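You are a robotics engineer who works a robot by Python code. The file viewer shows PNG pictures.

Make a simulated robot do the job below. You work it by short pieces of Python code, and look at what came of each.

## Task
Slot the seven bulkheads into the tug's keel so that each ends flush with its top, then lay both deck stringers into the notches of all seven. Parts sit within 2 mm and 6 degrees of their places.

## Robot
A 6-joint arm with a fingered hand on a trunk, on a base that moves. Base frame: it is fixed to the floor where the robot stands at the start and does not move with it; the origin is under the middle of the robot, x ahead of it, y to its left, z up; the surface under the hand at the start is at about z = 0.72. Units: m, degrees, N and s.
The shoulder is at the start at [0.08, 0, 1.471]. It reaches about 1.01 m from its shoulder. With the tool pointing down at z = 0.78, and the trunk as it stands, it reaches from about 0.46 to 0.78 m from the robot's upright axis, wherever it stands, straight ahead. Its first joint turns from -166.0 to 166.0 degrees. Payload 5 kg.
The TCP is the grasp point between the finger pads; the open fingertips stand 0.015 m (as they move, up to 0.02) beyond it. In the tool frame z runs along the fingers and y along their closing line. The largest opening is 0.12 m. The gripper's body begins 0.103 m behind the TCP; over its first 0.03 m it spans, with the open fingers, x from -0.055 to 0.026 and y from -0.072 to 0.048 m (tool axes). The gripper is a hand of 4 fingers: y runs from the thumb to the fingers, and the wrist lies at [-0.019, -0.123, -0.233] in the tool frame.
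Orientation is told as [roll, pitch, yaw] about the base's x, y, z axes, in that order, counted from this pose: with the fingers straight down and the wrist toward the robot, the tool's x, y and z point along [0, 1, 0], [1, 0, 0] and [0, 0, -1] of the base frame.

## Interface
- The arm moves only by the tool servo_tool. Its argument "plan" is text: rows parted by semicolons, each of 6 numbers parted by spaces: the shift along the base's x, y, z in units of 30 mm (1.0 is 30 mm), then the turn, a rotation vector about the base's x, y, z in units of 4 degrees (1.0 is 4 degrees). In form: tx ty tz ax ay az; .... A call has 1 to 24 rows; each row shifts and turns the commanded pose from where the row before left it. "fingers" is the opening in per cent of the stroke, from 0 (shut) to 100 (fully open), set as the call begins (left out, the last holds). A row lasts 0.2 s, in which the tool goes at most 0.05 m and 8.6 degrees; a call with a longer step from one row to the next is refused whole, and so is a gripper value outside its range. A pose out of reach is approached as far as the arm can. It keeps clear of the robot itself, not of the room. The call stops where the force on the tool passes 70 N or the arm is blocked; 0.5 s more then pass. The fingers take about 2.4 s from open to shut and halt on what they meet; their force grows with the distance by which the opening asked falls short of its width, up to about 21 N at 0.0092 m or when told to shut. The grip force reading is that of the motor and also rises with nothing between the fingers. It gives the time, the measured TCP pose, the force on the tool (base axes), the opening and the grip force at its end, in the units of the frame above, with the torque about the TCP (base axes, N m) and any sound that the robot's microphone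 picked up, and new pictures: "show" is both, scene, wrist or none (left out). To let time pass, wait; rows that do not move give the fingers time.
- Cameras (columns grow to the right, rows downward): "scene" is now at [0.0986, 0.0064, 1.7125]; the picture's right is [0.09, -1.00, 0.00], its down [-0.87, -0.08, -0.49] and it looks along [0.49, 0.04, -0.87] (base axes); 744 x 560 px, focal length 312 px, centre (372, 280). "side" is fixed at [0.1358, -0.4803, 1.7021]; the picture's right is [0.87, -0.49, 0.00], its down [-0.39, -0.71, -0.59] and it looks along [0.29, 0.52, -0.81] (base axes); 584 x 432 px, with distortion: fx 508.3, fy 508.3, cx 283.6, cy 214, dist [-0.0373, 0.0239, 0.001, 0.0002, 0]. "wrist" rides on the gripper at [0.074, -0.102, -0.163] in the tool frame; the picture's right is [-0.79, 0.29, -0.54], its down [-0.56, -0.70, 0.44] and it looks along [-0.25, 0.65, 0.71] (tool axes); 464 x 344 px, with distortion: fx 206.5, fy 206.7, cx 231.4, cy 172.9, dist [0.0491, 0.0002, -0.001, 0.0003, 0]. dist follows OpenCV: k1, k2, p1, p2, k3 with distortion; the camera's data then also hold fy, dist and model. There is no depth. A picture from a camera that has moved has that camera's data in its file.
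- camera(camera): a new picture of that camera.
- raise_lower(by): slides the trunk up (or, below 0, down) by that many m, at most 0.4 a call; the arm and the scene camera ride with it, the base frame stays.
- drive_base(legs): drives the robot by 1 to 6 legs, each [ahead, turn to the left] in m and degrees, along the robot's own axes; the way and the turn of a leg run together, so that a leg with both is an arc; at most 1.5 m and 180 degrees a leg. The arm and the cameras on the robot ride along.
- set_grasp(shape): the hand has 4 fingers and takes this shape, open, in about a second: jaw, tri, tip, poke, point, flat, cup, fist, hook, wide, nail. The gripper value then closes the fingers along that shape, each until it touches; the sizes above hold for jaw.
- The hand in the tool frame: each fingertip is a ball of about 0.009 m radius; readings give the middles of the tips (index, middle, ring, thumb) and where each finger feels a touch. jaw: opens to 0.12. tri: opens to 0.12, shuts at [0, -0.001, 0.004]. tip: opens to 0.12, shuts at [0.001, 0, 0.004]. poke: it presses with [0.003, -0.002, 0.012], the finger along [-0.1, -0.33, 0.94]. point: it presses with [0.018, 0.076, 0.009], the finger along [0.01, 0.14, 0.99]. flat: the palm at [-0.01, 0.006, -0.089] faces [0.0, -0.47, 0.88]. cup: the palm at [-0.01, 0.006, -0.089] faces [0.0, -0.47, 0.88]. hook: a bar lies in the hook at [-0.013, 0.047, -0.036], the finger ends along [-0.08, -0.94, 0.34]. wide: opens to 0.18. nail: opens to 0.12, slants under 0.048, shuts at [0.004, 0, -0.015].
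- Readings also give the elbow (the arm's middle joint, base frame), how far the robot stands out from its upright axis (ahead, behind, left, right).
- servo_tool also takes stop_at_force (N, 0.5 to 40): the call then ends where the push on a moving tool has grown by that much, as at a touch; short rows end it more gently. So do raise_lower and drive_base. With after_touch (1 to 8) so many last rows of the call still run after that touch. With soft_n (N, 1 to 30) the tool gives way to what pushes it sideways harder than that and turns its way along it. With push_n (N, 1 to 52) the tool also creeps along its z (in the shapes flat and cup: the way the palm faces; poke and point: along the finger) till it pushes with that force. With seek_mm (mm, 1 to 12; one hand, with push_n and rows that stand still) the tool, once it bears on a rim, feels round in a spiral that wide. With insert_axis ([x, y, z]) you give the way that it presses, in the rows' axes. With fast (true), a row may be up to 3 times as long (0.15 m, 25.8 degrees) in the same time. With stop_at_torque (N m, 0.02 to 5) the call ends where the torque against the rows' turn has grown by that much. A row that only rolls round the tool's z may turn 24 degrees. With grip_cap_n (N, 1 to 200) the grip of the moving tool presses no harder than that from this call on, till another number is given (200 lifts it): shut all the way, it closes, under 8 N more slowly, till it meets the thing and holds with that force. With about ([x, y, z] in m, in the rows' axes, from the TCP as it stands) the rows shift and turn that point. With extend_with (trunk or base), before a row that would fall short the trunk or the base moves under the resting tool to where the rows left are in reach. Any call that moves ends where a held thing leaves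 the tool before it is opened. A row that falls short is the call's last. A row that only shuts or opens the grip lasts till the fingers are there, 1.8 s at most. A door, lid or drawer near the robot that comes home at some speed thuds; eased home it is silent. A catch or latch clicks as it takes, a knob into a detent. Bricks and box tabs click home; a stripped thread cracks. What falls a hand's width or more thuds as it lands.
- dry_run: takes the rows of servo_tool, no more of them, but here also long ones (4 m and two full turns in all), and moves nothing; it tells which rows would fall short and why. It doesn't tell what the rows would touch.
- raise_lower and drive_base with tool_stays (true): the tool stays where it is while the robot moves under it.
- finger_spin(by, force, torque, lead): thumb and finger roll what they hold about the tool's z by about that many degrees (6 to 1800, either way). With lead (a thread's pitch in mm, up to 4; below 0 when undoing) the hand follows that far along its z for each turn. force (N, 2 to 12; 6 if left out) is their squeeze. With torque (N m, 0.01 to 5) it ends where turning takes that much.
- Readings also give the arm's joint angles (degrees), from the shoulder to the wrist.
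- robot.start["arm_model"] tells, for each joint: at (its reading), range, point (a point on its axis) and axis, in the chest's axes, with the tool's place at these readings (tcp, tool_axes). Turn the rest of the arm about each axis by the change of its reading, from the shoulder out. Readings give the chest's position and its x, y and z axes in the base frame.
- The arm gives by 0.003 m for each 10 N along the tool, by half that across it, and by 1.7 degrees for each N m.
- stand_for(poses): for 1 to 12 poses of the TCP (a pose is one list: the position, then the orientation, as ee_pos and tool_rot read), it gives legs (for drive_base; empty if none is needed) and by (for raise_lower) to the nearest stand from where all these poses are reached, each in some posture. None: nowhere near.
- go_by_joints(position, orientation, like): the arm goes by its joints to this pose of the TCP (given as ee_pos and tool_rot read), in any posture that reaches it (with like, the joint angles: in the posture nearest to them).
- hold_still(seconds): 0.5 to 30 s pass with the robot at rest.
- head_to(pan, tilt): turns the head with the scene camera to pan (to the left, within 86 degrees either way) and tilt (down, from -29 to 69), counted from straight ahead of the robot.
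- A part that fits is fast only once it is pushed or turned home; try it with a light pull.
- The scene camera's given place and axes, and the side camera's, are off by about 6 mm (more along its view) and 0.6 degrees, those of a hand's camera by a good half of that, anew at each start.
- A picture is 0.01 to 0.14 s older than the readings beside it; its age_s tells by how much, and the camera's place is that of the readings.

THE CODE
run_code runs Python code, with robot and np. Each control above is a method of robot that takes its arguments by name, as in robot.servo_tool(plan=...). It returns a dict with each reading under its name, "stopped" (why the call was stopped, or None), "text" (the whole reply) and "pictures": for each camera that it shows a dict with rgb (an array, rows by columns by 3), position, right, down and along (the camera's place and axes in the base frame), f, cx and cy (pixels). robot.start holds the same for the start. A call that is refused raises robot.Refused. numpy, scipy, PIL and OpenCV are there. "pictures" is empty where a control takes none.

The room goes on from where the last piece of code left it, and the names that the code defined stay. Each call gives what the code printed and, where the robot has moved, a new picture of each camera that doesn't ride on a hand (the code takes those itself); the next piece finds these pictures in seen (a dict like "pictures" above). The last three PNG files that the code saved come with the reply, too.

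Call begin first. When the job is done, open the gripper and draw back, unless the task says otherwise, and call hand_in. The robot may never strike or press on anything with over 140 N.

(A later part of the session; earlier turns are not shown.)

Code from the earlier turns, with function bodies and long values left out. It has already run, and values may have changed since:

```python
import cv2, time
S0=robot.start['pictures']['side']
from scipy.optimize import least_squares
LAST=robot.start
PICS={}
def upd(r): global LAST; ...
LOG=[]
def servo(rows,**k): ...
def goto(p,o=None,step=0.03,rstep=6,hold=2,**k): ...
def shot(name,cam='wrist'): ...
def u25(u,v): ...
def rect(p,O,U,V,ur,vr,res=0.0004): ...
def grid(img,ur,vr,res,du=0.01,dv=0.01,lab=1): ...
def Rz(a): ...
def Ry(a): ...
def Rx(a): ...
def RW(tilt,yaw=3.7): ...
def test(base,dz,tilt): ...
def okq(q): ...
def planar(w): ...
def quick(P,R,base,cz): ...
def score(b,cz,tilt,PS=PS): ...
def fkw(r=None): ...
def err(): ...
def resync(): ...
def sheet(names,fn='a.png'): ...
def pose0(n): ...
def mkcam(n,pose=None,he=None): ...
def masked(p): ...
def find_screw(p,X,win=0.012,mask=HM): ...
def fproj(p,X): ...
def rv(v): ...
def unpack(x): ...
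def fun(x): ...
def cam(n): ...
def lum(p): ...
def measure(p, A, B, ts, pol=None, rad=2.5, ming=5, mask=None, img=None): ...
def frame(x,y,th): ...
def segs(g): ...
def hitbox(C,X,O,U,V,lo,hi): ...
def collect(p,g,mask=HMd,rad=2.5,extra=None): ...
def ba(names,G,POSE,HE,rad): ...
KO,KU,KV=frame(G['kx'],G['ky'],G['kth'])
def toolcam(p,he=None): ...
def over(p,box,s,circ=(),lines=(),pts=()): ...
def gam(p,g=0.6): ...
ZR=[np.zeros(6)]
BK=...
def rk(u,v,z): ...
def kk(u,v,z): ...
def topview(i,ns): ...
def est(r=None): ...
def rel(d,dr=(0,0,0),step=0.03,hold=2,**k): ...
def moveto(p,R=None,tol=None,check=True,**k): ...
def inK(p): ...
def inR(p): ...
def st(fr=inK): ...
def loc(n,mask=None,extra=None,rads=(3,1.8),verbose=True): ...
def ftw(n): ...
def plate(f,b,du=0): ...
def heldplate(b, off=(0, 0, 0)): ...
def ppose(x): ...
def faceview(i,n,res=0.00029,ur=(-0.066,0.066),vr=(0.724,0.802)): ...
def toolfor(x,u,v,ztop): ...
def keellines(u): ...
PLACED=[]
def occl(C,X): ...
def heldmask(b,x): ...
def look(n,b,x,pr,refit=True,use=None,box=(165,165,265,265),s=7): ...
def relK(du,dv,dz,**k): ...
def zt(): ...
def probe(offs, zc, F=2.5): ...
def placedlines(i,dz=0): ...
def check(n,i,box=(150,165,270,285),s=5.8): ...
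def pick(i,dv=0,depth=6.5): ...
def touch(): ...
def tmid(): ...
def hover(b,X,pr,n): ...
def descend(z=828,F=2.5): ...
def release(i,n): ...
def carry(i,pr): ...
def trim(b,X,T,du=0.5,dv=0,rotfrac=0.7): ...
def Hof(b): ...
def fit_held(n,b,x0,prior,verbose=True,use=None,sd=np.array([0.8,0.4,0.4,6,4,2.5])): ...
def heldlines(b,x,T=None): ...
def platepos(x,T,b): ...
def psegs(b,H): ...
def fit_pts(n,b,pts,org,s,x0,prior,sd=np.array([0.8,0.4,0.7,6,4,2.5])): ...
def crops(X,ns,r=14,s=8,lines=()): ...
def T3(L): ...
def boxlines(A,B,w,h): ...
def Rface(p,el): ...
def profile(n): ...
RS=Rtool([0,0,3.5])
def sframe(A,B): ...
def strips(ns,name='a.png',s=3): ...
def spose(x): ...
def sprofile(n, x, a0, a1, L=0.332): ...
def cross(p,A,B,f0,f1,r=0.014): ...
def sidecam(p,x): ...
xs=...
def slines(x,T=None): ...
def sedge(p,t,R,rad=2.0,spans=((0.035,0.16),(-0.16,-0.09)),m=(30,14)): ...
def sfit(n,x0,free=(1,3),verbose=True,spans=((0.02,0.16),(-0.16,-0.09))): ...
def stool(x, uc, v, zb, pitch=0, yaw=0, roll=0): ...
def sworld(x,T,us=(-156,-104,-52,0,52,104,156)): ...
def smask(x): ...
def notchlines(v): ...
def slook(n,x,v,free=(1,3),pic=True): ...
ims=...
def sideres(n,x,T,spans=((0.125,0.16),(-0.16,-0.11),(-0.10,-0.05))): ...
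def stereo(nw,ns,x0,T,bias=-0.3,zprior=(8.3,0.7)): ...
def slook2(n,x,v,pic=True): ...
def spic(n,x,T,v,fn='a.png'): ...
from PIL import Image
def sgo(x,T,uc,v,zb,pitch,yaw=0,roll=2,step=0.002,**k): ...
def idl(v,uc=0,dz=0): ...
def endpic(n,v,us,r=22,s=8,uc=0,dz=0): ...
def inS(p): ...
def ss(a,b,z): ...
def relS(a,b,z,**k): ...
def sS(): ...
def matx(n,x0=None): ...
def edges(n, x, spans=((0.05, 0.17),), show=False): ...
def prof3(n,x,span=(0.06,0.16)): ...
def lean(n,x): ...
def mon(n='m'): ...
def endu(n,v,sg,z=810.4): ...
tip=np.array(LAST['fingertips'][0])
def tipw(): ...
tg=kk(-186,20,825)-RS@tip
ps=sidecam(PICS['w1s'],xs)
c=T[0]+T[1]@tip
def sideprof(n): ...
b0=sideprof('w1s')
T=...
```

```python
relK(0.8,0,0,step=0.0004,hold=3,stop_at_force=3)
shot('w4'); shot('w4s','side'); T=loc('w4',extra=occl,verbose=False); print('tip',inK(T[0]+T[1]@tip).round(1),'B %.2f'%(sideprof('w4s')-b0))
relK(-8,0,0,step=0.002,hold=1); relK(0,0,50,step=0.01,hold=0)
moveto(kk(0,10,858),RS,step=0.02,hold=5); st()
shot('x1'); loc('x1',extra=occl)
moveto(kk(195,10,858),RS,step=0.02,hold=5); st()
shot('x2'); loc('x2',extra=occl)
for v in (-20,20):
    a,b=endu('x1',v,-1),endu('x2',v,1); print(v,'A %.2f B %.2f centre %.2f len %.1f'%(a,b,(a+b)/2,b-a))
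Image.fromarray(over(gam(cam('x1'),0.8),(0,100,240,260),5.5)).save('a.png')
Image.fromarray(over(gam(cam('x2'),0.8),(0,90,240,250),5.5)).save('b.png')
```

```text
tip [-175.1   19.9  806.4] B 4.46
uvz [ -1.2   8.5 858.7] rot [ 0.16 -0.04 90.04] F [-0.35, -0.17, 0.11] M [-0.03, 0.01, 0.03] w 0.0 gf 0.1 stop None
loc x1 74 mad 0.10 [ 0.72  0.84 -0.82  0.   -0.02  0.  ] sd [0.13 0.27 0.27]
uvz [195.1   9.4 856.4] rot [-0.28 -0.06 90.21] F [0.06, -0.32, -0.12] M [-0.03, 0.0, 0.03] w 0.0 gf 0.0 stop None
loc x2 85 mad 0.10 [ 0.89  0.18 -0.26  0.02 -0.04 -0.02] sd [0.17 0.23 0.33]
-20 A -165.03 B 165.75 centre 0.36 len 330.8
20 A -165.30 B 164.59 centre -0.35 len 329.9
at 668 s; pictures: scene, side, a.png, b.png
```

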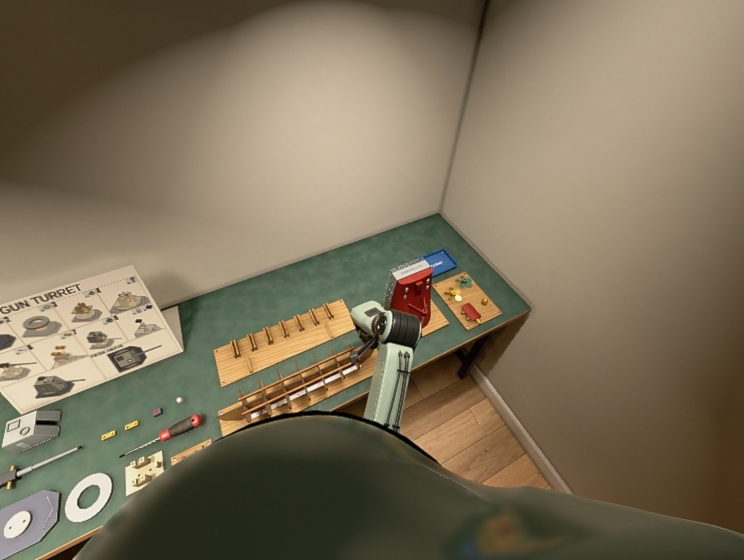

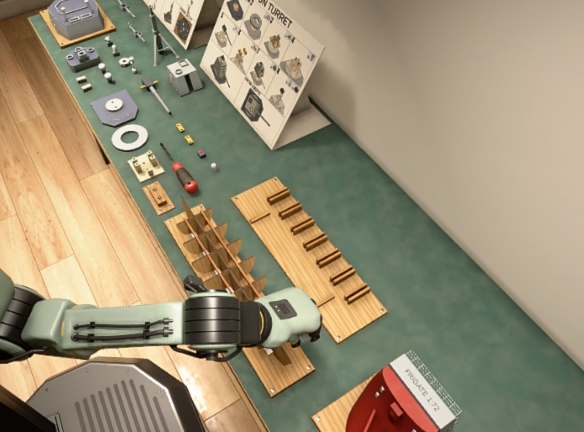

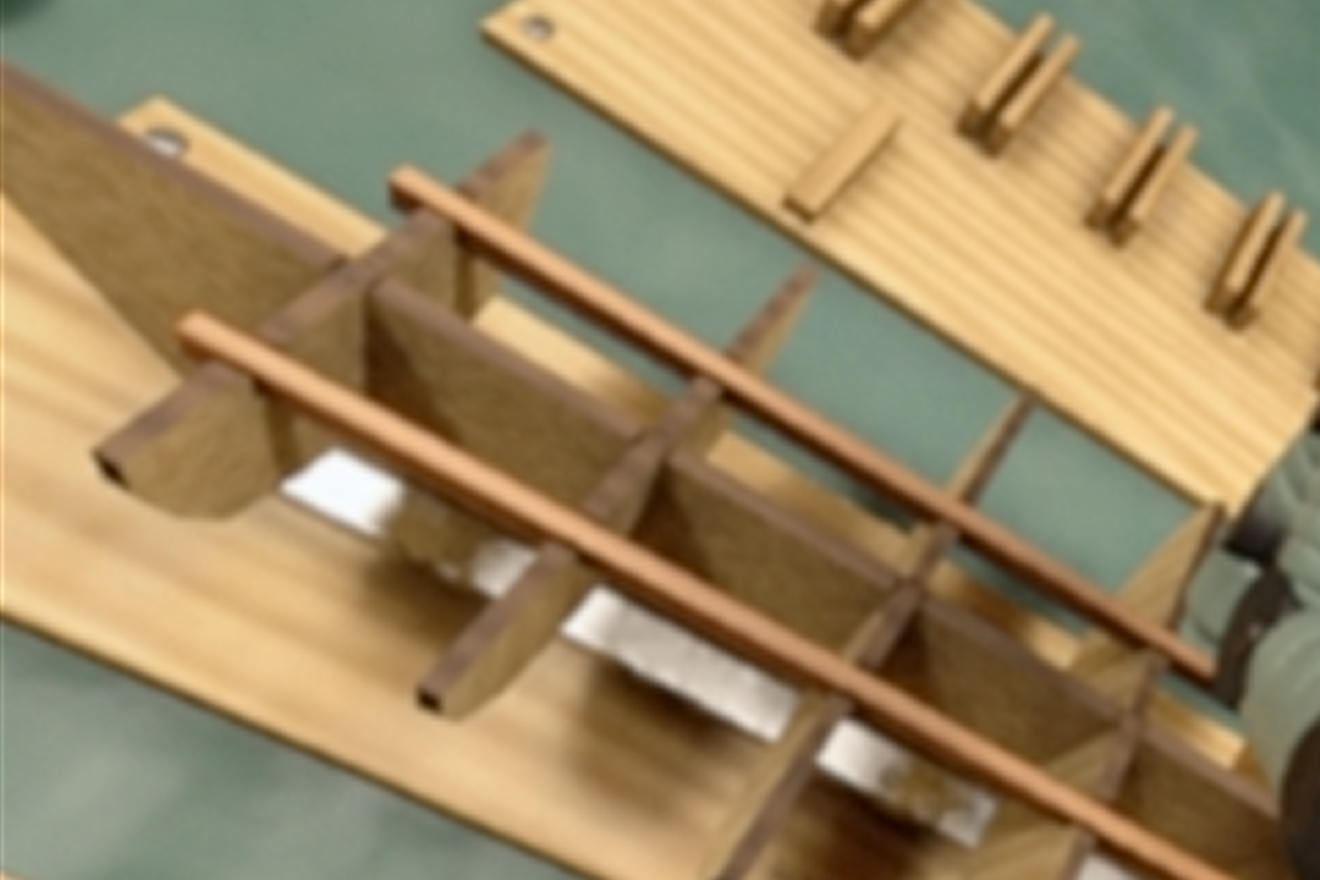

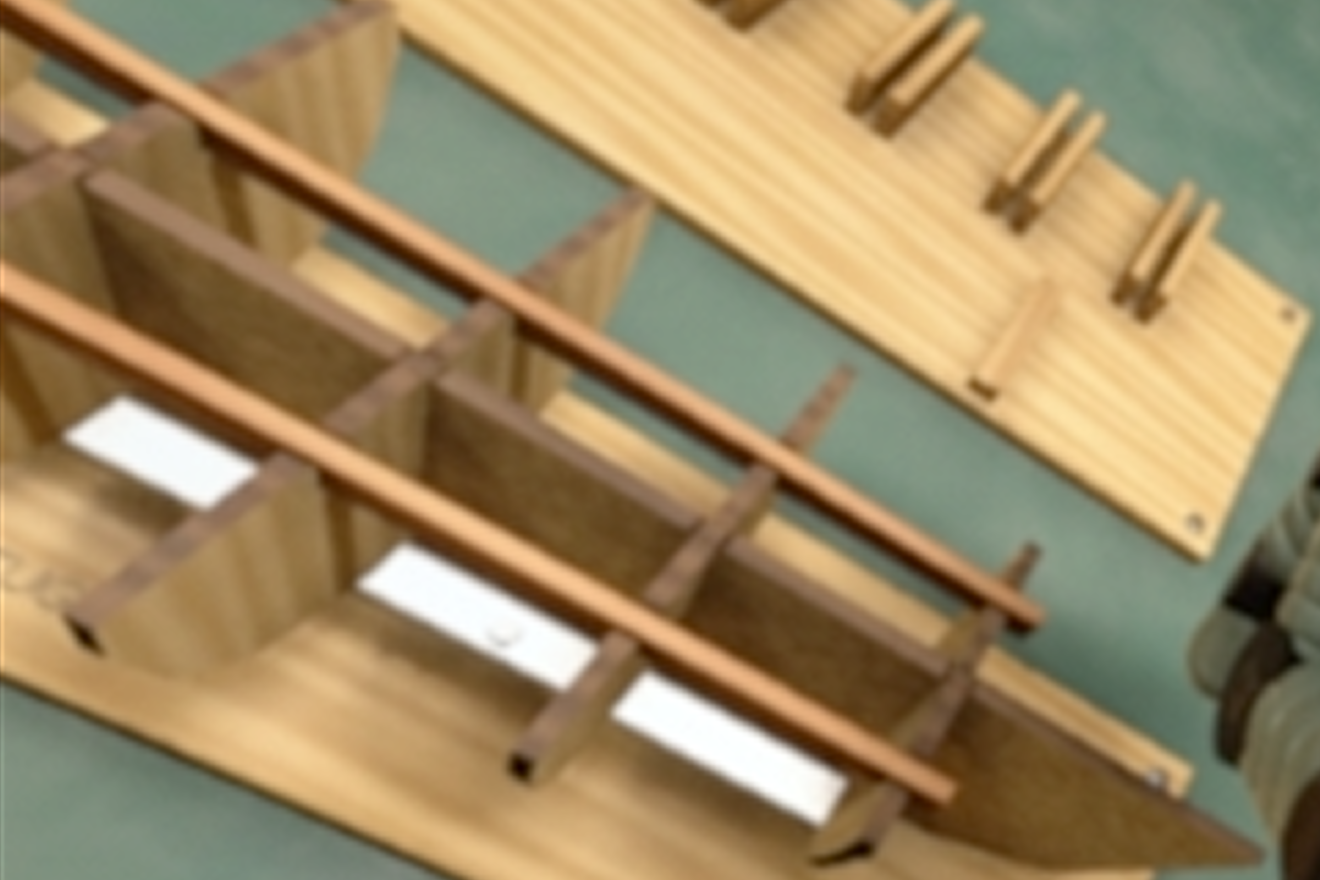

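```python
names=['x1','x2']
for k,(u,v,z) in enumerate([(195,95,850),(90,95,850),(-20,95,850),(-110,60,850),(-110,-15,850),(90,-15,850)]):
    moveto(kk(u,v,z),RS,step=0.02,hold=5); n='y%d'%k; shot(n); loc(n,extra=occl); names.append(n)
HMp=np.zeros((344,464),np.uint8); cv2.fillPoly(HMp,[np.array([[205,195],[240,150],[275,110],[320,100],[464,130],[464,344],[380,344],[325,235],[260,272],[225,262],[205,225]])],1)
def centre(n,P,along,across,L,kind):
    p=cam(n); uv=fproj(p,[P-along*L-across*.006,P+along*L+across*.006,P])
    if (uv<6).any() or (uv[:,0]>457).any() or (uv[:,1]>337).any() or HMp[uv[:,1].astype(int),uv[:,0].astype(int)].any(): return None
    im=rect(p,P,along,across,(-L,L),(-0.006,0.006),0.0002).astype(float); pf=np.median(im,axis=1)[::-1]+8; y=np.arange(len(pf))*0.2-5.8
    sc=pf[:,0]-pf[:,1]*0.5 if kind=='s' else np.minimum(pf[:,2]/pf[:,1]-0.55,(pf[:,0]/pf[:,1]-0.95)*0.8)
    box=np.convolve(sc,np.ones(21)/21,'same'); k=np.argmax(np.where(np.abs(y)<3.5,box,-9)); X=P+across*y[k]/1000; d=X-p['position']
    return y[k],(d@across)/-d[2]
def solve(P,along,across,L,kind):
    o=[q for q in (centre(n,P,along,across,L,kind) for n in names) if q and abs(q[1])<1.3]
    o=np.array(o); A=np.c_[np.ones(len(o)),o[:,1]]; s=least_squares(lambda x:(A@x-o[:,0])/0.3,[0,0],loss='soft_l1')
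    return s.x[0],s.x[1],len(o),np.ptp(o[:,1]),np.abs(s.fun).mean()*.3
for i in range(7):
    u=(i-3)*52; print('bulkhead',i+1,[('du %.1f dz %.1f n%d span %.1f r %.2f'%solve(kk(u,v,810),KV,KU,0.004,'b')) for v in (-10,10)])
for v,kd in ((-20,'s'),(0,'b'),(20,'s')):
    print('line v',v,[('u%d dv %.1f dz %.1f n%d span %.1f r %.2f'%((u,)+solve(kk(u,v,810),KU,KV,0.012,kd))) for u in (-130,-26,130)])
ims=[over(gam(cam(n),0.8),(0,70,340,344),2,lines=sum([placedlines(i) for i in BK],[]) if isinstance(BK,dict) else sum([placedlines(i) for i in range(len(BK))],[])) for n in ('y0','y2','y4','y5')]
Image.fromarray(np.vstack([np.hstack(ims[:2]),np.hstack(ims[2:])])).save('a.png')
```

```text
loc y0 59 mad 0.09 [ 0.82  0.04 -0.53 -0.    0.06 -0.01] sd [0.1  0.24 0.38]
loc y1 59 mad 0.15 [ 0.78  0.5  -0.66 -0.    0.03  0.03] sd [0.1  0.52 0.35]
loc y2 69 mad 0.12 [ 0.53  1.7  -0.51  0.01  0.04 -0.01] sd [0.13 0.24 0.23]
loc y3 77 mad 0.14 [ 0.56  1.79 -0.49  0.03  0.03 -0.01] sd [0.12 0.16 0.26]
loc y4 72 mad 0.10 [ 0.35  1.56 -1.03 -0.01  0.01  0.01] sd [0.19 0.18 0.41]
Traceback (most recent call last):
  File "code128", line 3, in <module>
    moveto(kk(u,v,z),RS,step=0.02,hold=5); n='y%d'%k; shot(n); loc(n,extra=occl); names.append(n)
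    ~~~~~~^^^^^^^^^^^^^^^^^^^^^^^^^^^^^^^
  File "code30", line 22, in moveto
    if not t.startswith('every'): raise RuntimeError(t)
                                  ^^^^^^^^^^^^^^^^^^^^^
RuntimeError: would fall short: row 1, 2, 3, 4, 5, 6, 7 (row 1: the arm would meet the robot's body; short by 0.017 m and 0.0 degrees; another posture of the arm reaches the last pose; with extend_with the robot looks for a place from which the rows are in reach)
fingertips at the last pose, as now bent (base frame): [[0.279, -0.055, 0.847], [0.275, -0.072, 0.906], [0.272, -0.093, 0.916], [0.275, -0.052, 0.9]]
at 679 s; pictures: scene, side
```

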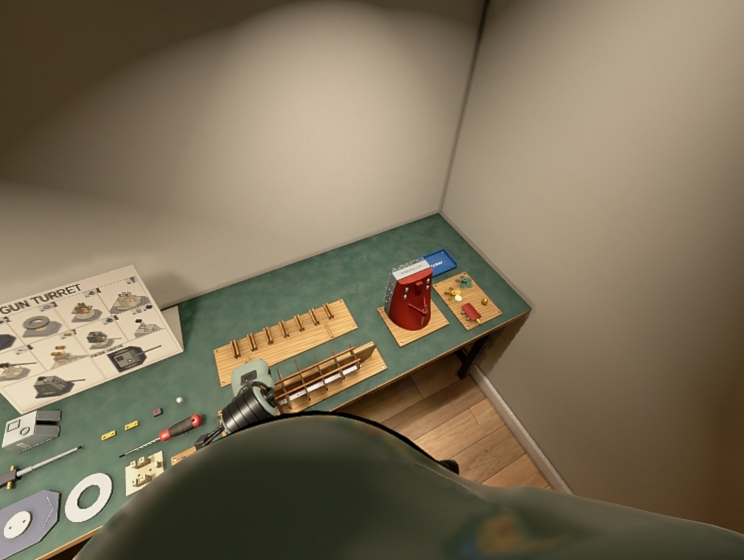

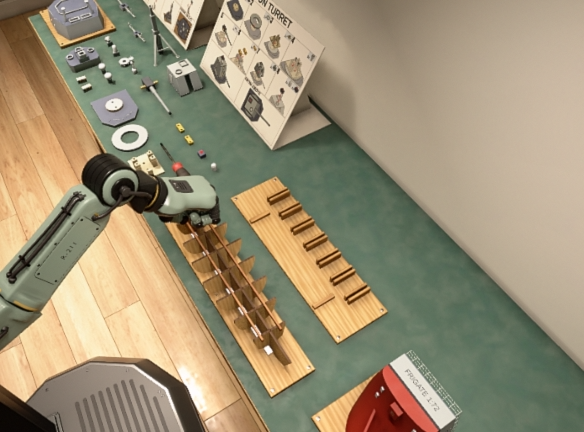

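```python
HMp=np.zeros((344,464),np.uint8); cv2.fillPoly(HMp,[np.array([[205,195],[240,150],[275,110],[320,100],[464,130],[464,344],[380,344],[325,235],[260,272],[225,262],[205,225]])],1)
def centre(n,P,along,across,L,kind):
    p=cam(n); uv=fproj(p,[P-along*L-across*.006,P+along*L+across*.006,P])
    if (uv<6).any() or (uv[:,0]>457).any() or (uv[:,1]>337).any() or HMp[uv[:,1].astype(int),uv[:,0].astype(int)].any(): return None
    im=rect(p,P,along,across,(-L,L),(-0.006,0.006),0.0002).astype(float); pf=np.median(im,axis=1)[::-1]+8; y=np.arange(len(pf))*0.2-5.8
    sc=pf[:,0]-pf[:,1]*0.5 if kind=='s' else np.minimum(pf[:,2]/pf[:,1]-0.55,(pf[:,0]/pf[:,1]-0.95)*0.8)
    box=np.convolve(sc,np.ones(21)/21,'same'); k=np.argmax(np.where(np.abs(y)<3.5,box,-9)); X=P+across*y[k]/1000; d=X-p['position']
    return y[k],(d@across)/-d[2]
def solve(P,along,across,L,kind):
    o=[q for q in (centre(n,P,along,across,L,kind) for n in names) if q and abs(q[1])<1.6]
    o=np.array(o); A=np.c_[np.ones(len(o)),o[:,1]]; s=least_squares(lambda x:(A@x-o[:,0])/0.3,[0,0],loss='soft_l1')
    return s.x[0],s.x[1],len(o),np.ptp(o[:,1]),np.abs(s.fun).mean()*.3
for i in range(7):
    u=(i-3)*52; print('bulkhead',i+1,[('du %.1f dz %.1f n%d span %.1f r %.2f'%solve(kk(u,v,810),KV,KU,0.004,'b')) for v in (-10,10)])
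for v,kd in ((-20,'s'),(0,'b'),(20,'s')):
    print('line v',v,[('u%d dv %.1f dz %.1f n%d span %.1f r %.2f'%((u,)+solve(kk(u,v,810),KU,KV,0.012,kd))) for u in (-130,-26,130)])
LL=sum([placedlines(i) for i in PLACED],[])
ims=[over(gam(cam(n),0.8),(0,70,340,344),2.1,lines=LL) for n in ('y0','y1','y2','y4')]
Image.fromarray(np.vstack([np.hstack(ims[:2]),np.hstack(ims[2:])])).save('a.png')
```

```text
bulkhead 1 ['du -0.4 dz -0.0 n3 span 0.5 r 0.13', 'du -1.5 dz -2.2 n3 span 0.5 r 0.82']
bulkhead 2 ['du -0.4 dz 0.4 n3 span 0.5 r 0.22', 'du -1.6 dz 2.0 n3 span 0.6 r 0.29']
bulkhead 3 ['du -0.1 dz 0.8 n3 span 0.6 r 0.24', 'du 3.1 dz -2.0 n3 span 0.6 r 1.23']
bulkhead 4 ['du -0.0 dz 0.4 n3 span 1.0 r 0.25', 'du -0.0 dz 0.9 n4 span 1.5 r 0.04']
bulkhead 5 ['du 0.0 dz 0.5 n3 span 1.5 r 0.05', 'du 0.5 dz 0.8 n3 span 1.5 r 0.69']
bulkhead 6 ['du 0.5 dz 0.7 n4 span 1.5 r 0.01', 'du 0.2 dz 1.3 n4 span 1.5 r 0.28']
bulkhead 7 ['du 1.4 dz -0.2 n3 span 0.9 r 0.40', 'du 3.9 dz -2.9 n3 span 0.9 r 0.00']
line v -20 ['u-130 dv 0.1 dz 0.8 n2 span 0.2 r 0.00', 'u-26 dv 0.4 dz 0.1 n1 span 0.0 r 0.00', 'u130 dv -0.4 dz 1.1 n4 span 0.5 r 0.03']
line v 0 ['u-130 dv 0.0 dz 2.6 n2 span 0.2 r 0.00', 'u-26 dv -0.1 dz 0.5 n3 span 0.4 r 0.04', 'u130 dv 1.3 dz -1.2 n3 span 0.4 r 0.07']
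line v 20 ['u-130 dv 0.8 dz -0.9 n3 span 0.4 r 0.18', 'u-26 dv 0.6 dz -0.1 n4 span 0.4 r 0.21', 'u130 dv 1.4 dz -1.7 n4 span 0.4 r 0.05']
at 679 s; pictures: a.png
```

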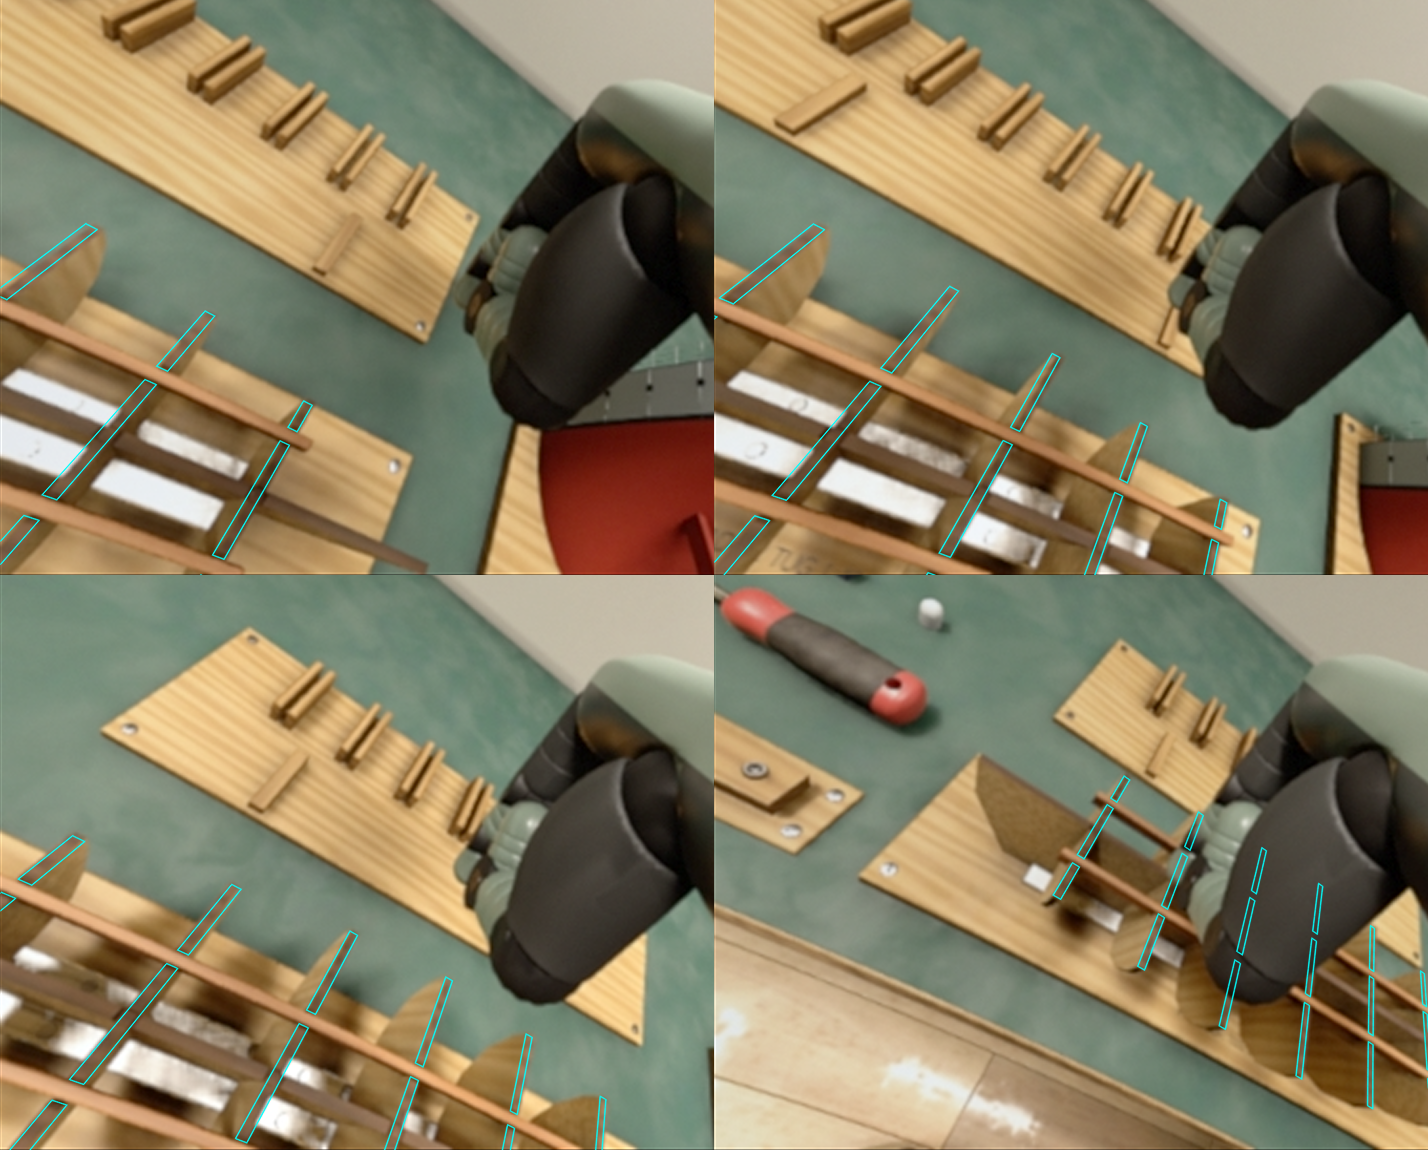

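```python
relK(0,25,10,step=0.01,hold=0)
r=upd(robot.drive_base(legs=[[-0.06,0]])); print(r['robot x, y, heading'],r['stopped']); resync()
off=np.zeros(3)
def feel(u,v):
    global off
    moveto(kk(u,v,810+9+7)-RS@tip-off,RS,step=0.015,hold=4)
    shot('z'); T=loc('z',extra=occl,verbose=False); off=T[0]-pose0('z')[0]
    e=kk(u,v,0)-(T[0]+T[1]@tip); e[2]=-0.003; rel(e,step=0.002,hold=1)
    relK(0,0,-7,step=0.0005,hold=0,stop_at_force=2); servo(ZR*3)
    t=touch(); F=LAST['mean force'][2]; shot('z'); T=loc('z',extra=occl,verbose=False); c=inK(T[0]+T[1]@tip)
    print('at',(u,v),'tip',c.round(1),'top %.1f'%(c[2]-9),'F %.1f'%F,'touch',None if t is None else t.round(1).tolist())
    relK(0,0,8,step=0.003,hold=0); return c[2]-9
def touch():
    l=[l for l in LAST['text'].split('\n') if l.startswith('touch')]
    return np.array([q for q in eval(l[0].split(':')[1].replace('-,','None,').replace(', -]',', None]')) if q])*1000 if l else None
H={}
for uv in [(-130,0),(-156,10),(-104,10)]: H[uv]=feel(*uv)
```

```text
[-0.2342, 0.0239, -1.4] None
STOPPED stopped in row 10: the force on the tool changed by as much as was asked; the commanded pose now lies on the row's line, as far along as the tool got
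at (-130, 0) tip [-129.4    0.6  820.2] top 811.2 F 0.5 touch [[1.6, 4.5, 13.3]]
STOPPED stopped in row 6: the force on the tool changed by as much as was asked; the commanded pose now lies on the row's line, as far along as the tool got
at (-156, 10) tip [-156.8   10.1  821.8] top 812.8 F 0.3 touch [[6.9, 3.4, 13.8]]
STOPPED stopped in row 7: the force on the tool changed by as much as was asked; the commanded pose now lies on the row's line, as far along as the tool got
at (-104, 10) tip [-104.1   11.   821.9] top 812.9 F 1.2 touch [[6.9, 4.6, 13.9]]
at 699 s; pictures: scene, side
```

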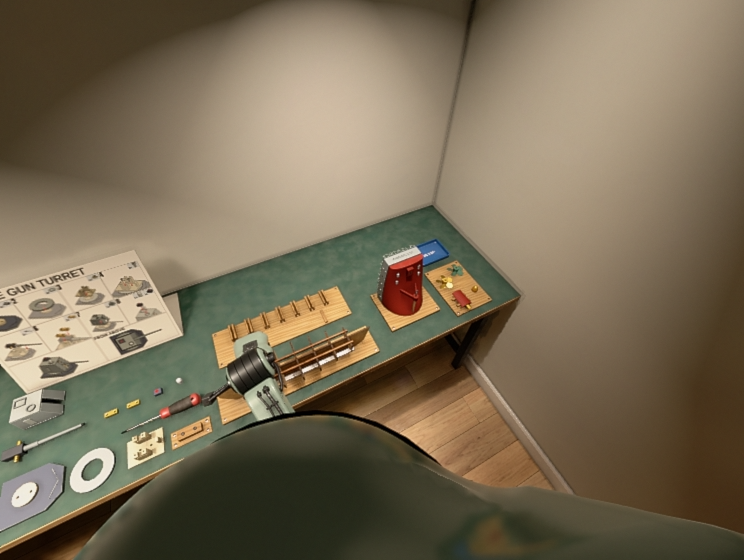

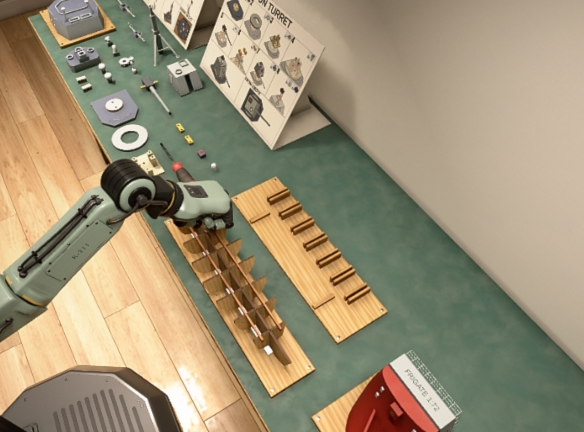

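```python
def feel2(u,v):
    global off
    nail=np.array([0.006,0.0042,0.014])
    moveto(kk(u,v,810+7)-RS@nail-off,RS,step=0.015,hold=4)
    shot('z'); T=loc('z',extra=occl,verbose=False); off=T[0]-pose0('z')[0]
    e=kk(u,v,0)-(T[0]+T[1]@nail); e[2]=-0.003; rel(e,step=0.002,hold=1)
    servo([np.r_[0,0,-0.0005,0,0,0]]*14,stop_at_force=2); servo(ZR*3)
    t=touch(); F=LAST['mean force'][2]; shot('z'); T=loc('z',extra=occl,verbose=False); c=inK(T[0]+T[1]@nail)
    print('at',(u,v),'nail',c.round(1),'F %.1f'%F,'touch',None if t is None else t.round(1).tolist())
    relK(0,0,8,step=0.003,hold=0); return c[2]
H={}
for uv in [(-130,0),(-130,20),(-130,-20),(-52,8),(-26,0),(0,8),(52,8),(104,8),(130,0),(130,20),(130,-20),(156,8)]: H[uv]=feel2(*uv)
```

```text
at (-130, 0) nail [-129.9    0.1  811.4] F 0.6 touch [[7.1, 4.9, 14.5]]
at (-130, 20) nail [-130.5   18.9  807.7] F 1.0 touch [[7.0, 6.0, 10.2]]
at (-130, -20) nail [-129.5  -20.4  810.2] F 1.7 touch [[6.7, 4.9, 14.1]]
at (-52, 8) nail [-50.2   8.3 811.5] F -0.3 touch None
at (-26, 0) nail [-26.4   0.5 811.5] F 2.4 touch [[7.3, 6.2, 13.9]]
at (0, 8) nail [  0.4   7.  811.3] F -0.0 touch None
at (52, 8) nail [ 51.3   8.2 811.5] F 1.4 touch [[7.1, 4.9, 13.4]]
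at (104, 8) nail [102.8   7.  812.5] F 2.3 touch [[6.5, 5.6, 15.1]]
at (130, 0) nail [127.8  -1.3 810.9] F 0.0 touch [[6.9, 5.0, 12.7]]
at (130, 20) nail [129.2  19.6 811.2] F 0.2 touch None
at (130, -20) nail [129.  -20.1 811.1] F 2.2 touch [[6.0, 5.7, 13.7]]
at (156, 8) nail [156.2   8.6 811.9] F -0.4 touch None
at 777 s; pictures: scene, side
```

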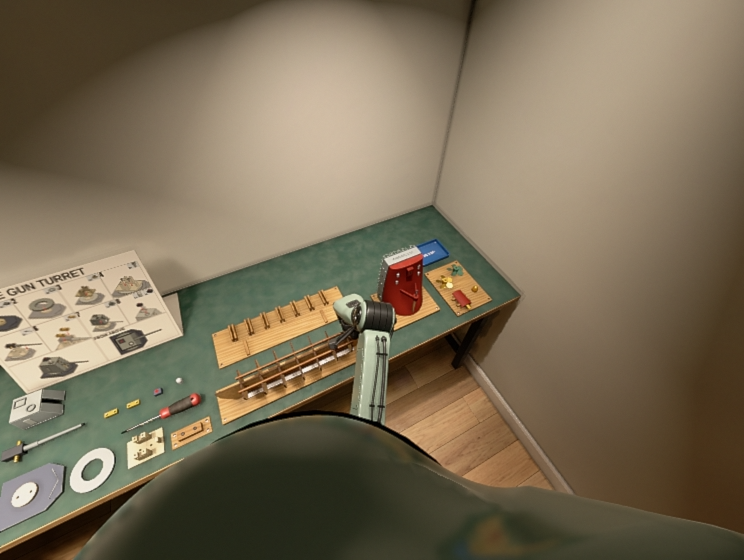

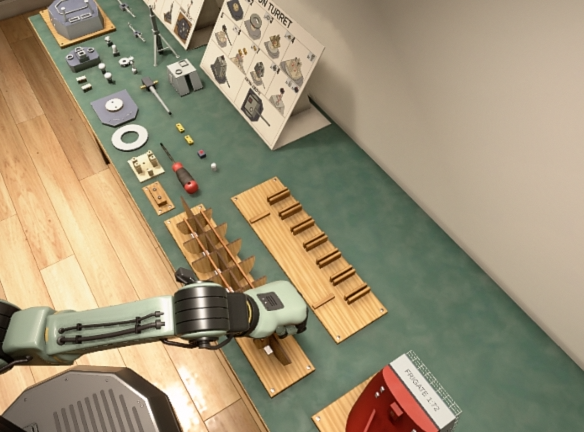

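```python
relK(0,0,25,step=0.01,hold=0)
moveto(kk(195,10,858),RS,step=0.02,hold=5); shot('f2'); loc('f2',extra=occl)
moveto(kk(0,10,858),RS,step=0.02,hold=5); shot('f1'); loc('f1',extra=occl)
for v in (-20,20):
    a,b=endu('f1',v,-1),endu('f2',v,1); print(v,'A %.2f B %.2f centre %.2f len %.1f'%(a,b,(a+b)/2,b-a))
tl=lambda v:[([kk(-165,v-2,810),kk(165,v-2,810),kk(165,v+2,810),kk(-165,v+2,810),kk(-165,v-2,810)],(0,255,255))]
Image.fromarray(np.vstack([over(gam(cam('f1'),0.8),(0,110,240,250),5.2,lines=tl(20)+tl(-20)),over(gam(cam('f2'),0.8),(0,100,240,240),5.2,lines=tl(20)+tl(-20))])).save('a.png')
Image.fromarray(np.vstack([over(gam(cam('f1'),0.8),(0,110,240,250),5.2),over(gam(cam('f2'),0.8),(0,100,240,240),5.2)])).save('b.png')
```

```text
loc f2 84 mad 0.12 [ 0.58 -0.4  -0.45  0.01 -0.02 -0.01] sd [0.16 0.23 0.34]
loc f1 74 mad 0.10 [ 0.73 -0.17 -0.22 -0.   -0.02 -0.02] sd [0.13 0.26 0.26]
-20 A -165.38 B 165.29 centre -0.05 len 330.7
20 A -165.46 B 165.13 centre -0.17 len 330.6
at 783 s; pictures: scene, side, a.png, b.png
```

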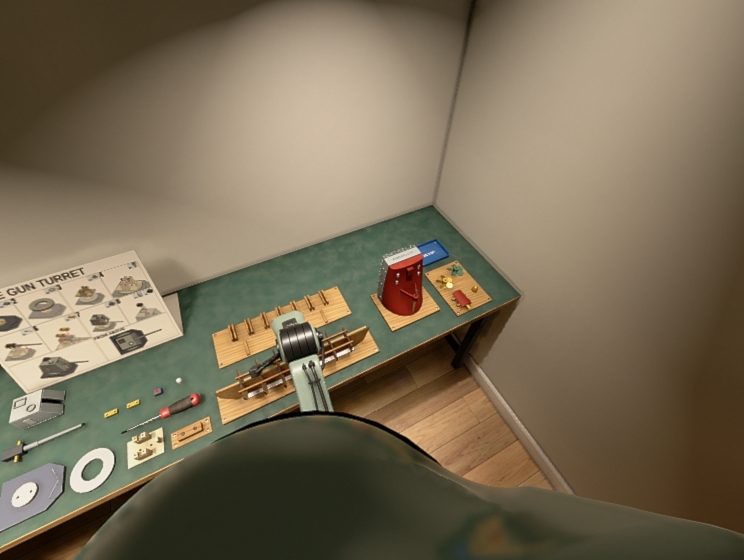

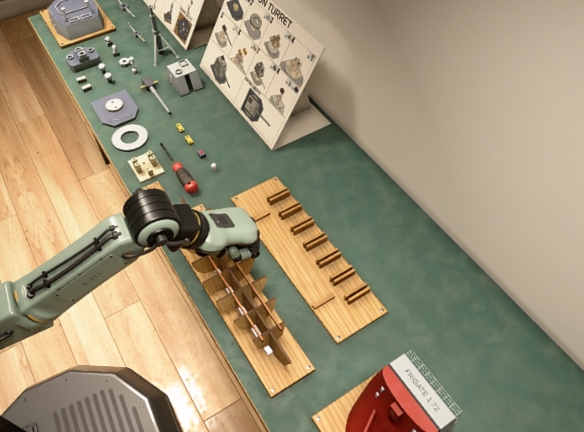

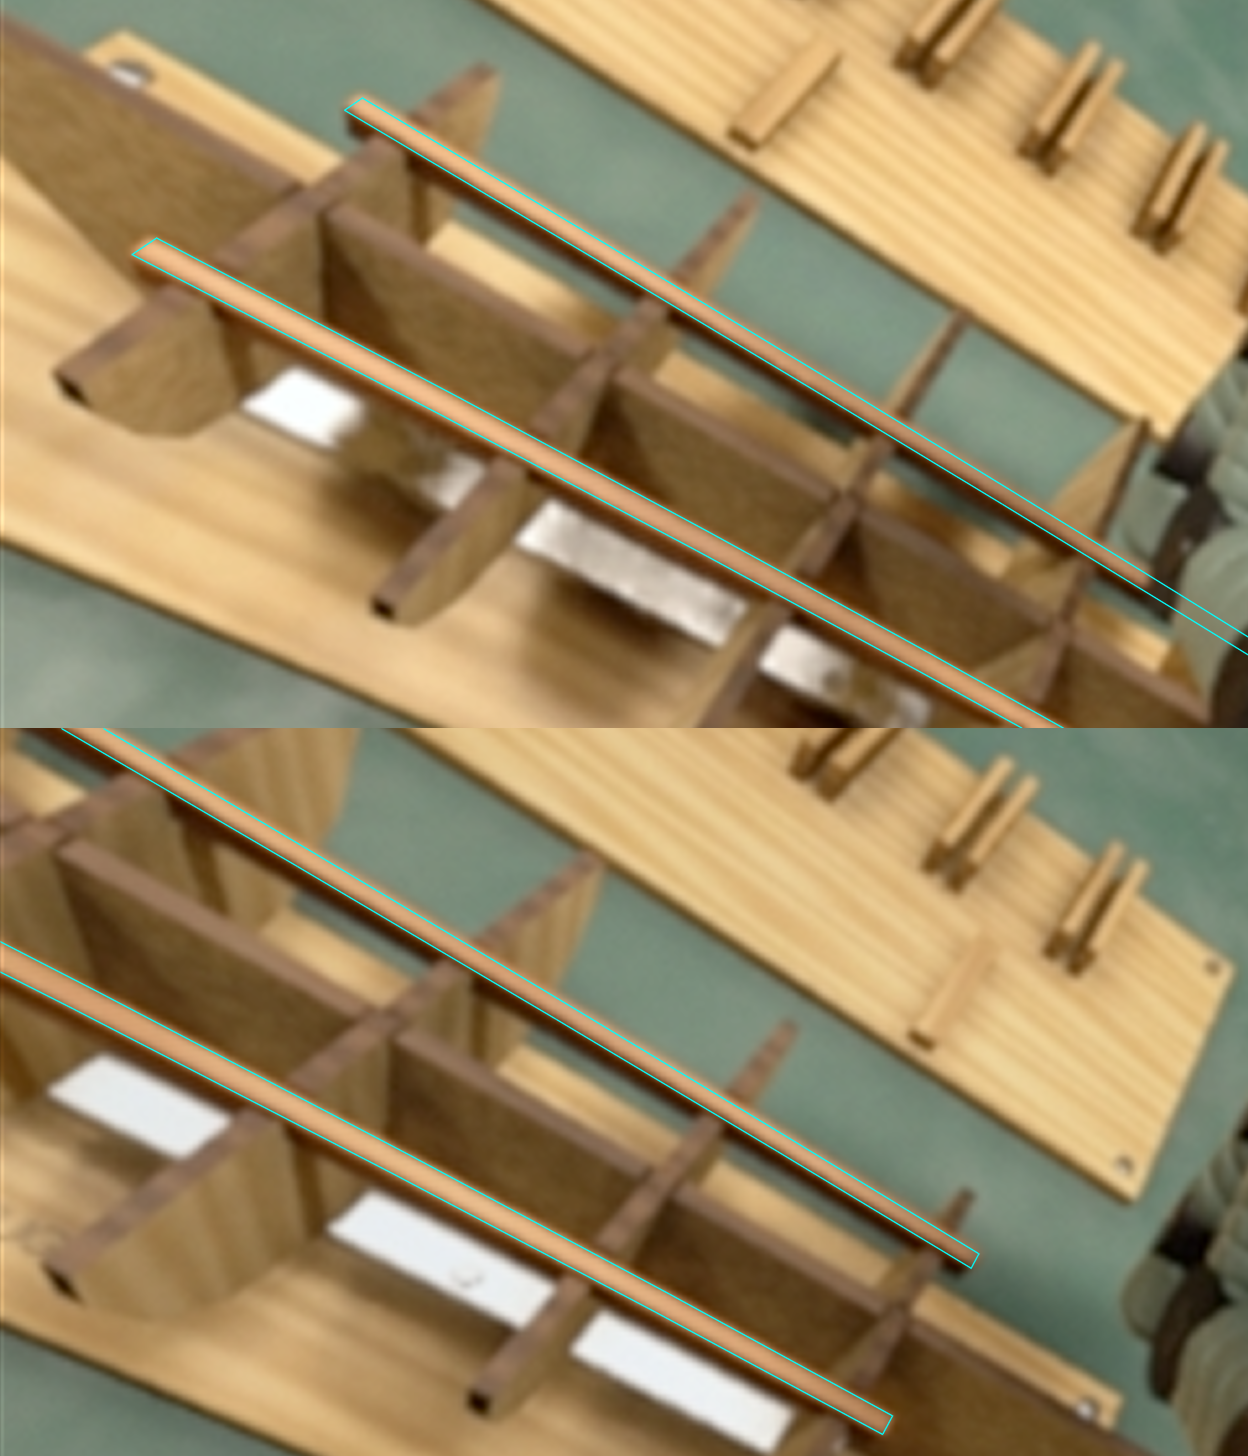

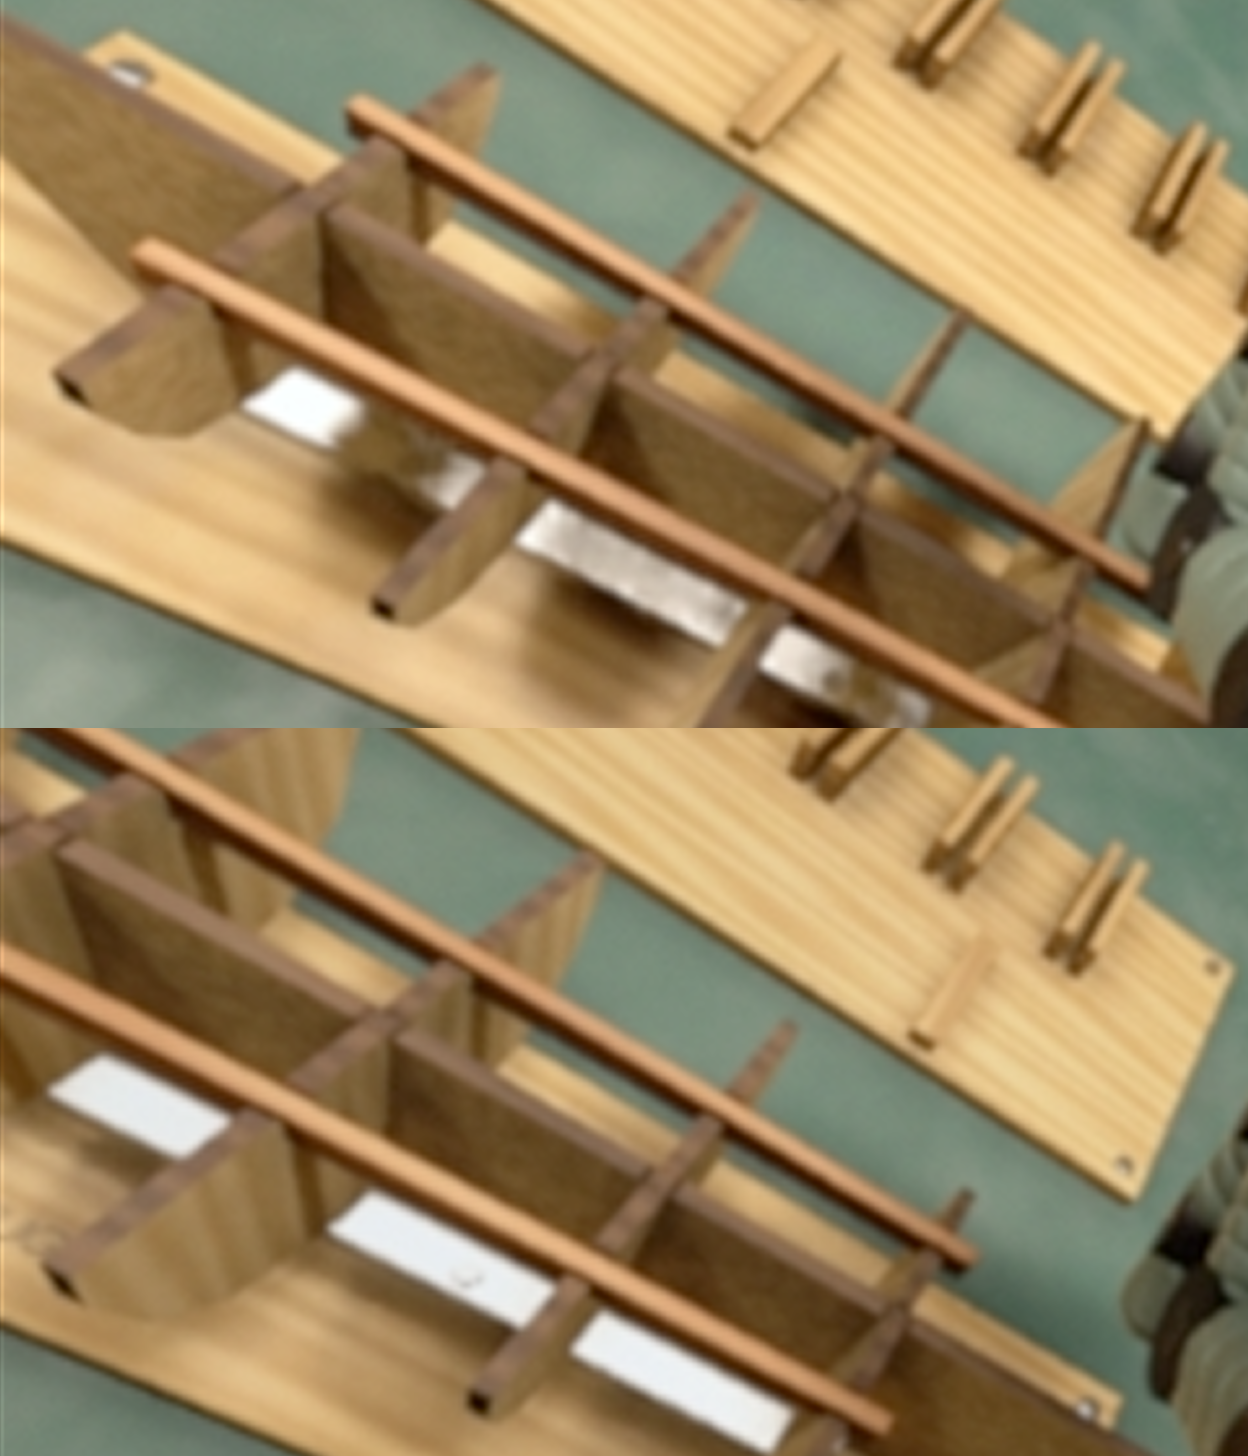

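```python
moveto(kk(0,20,960),RS,step=0.02,hold=1)
upd(robot.set_grasp(shape='jaw')); resync(); servo(ZR*8,fingers=100)
r=upd(robot.drive_base(legs=[[-0.25,0]])); print(r['robot x, y, heading'],r['stopped'])
upd(robot.hold_still(seconds=2)); print(LAST['ee_pos'],LAST['grip_width'])
shot('end','side')
im=np.hstack([S0['rgb'],PICS['end']['rgb']]); Image.fromarray(im).resize((1752,648),Image.LANCZOS).save('a.png')
print([l for c,R_,rd in LOG for l in rd['text'].split('\n') if 'sound' in l or 'thud' in l or 'crack' in l][:10])
print(max(np.linalg.norm(rd['force']) for c,R_,rd in LOG))
```

```text
[-0.4848, 0.0327, -1.4] None
[0.0631, 0.0386, 0.9615] 0.1135
[]
5.103920062069938
at 793 s; pictures: scene, side, a.png
```

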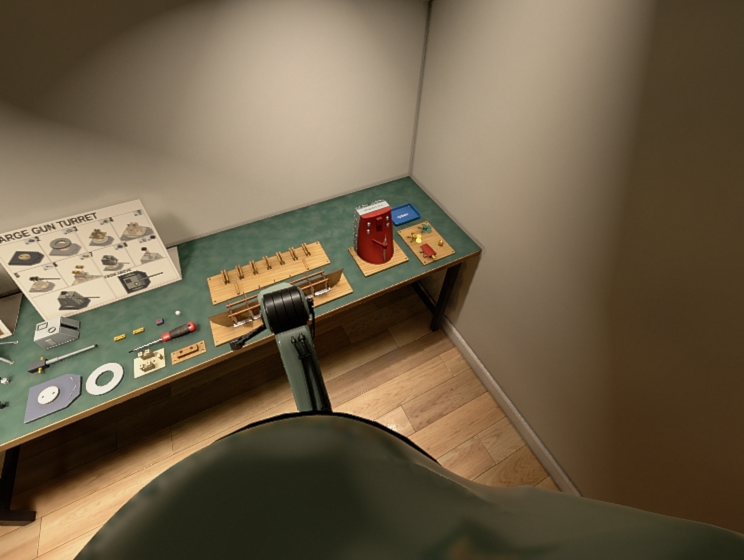

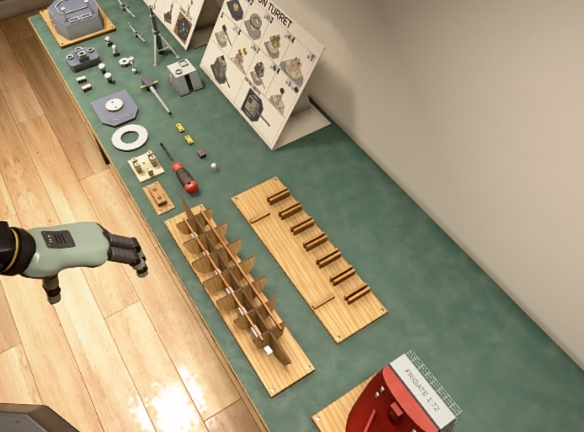

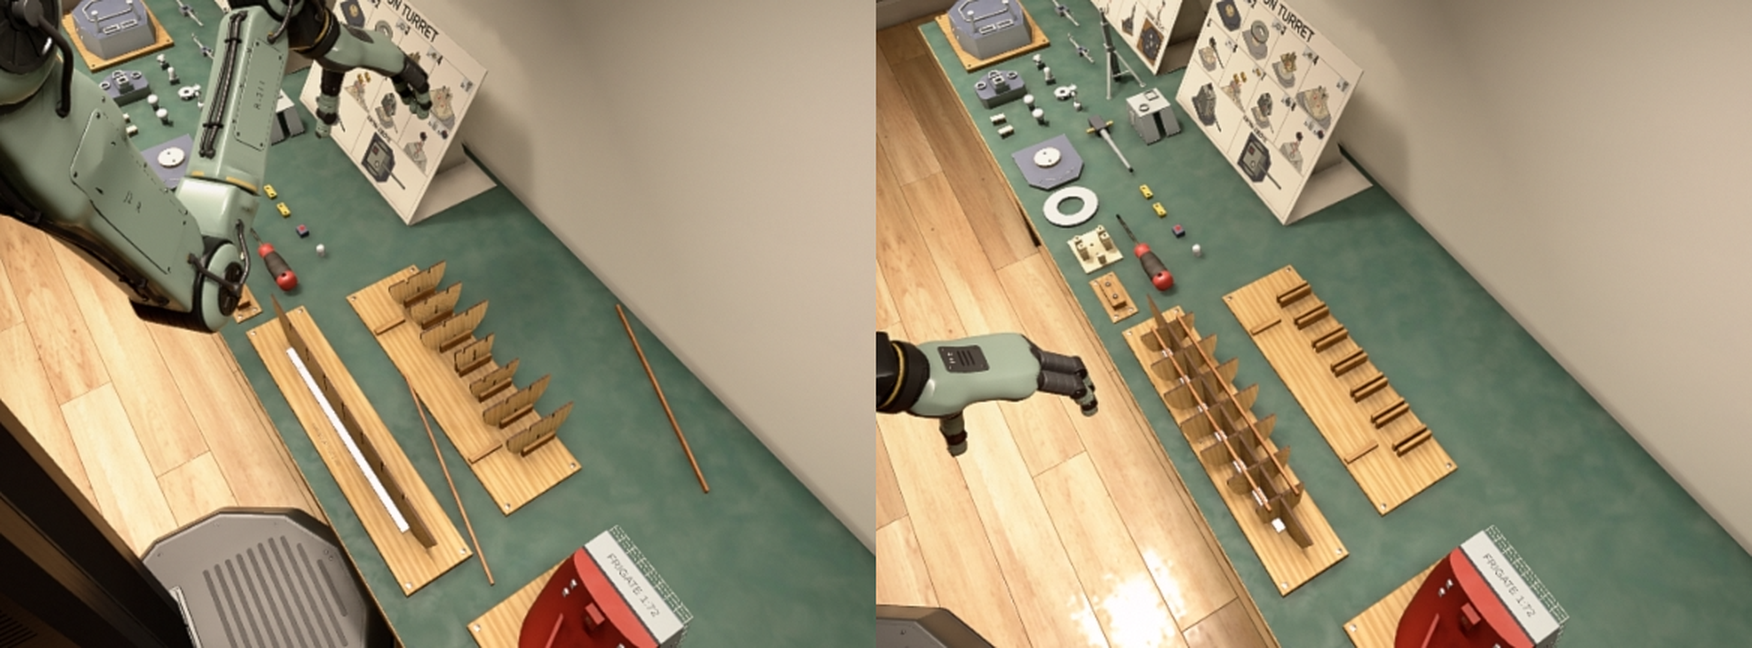

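Request:
hand_in()

```text
Handed in.
```

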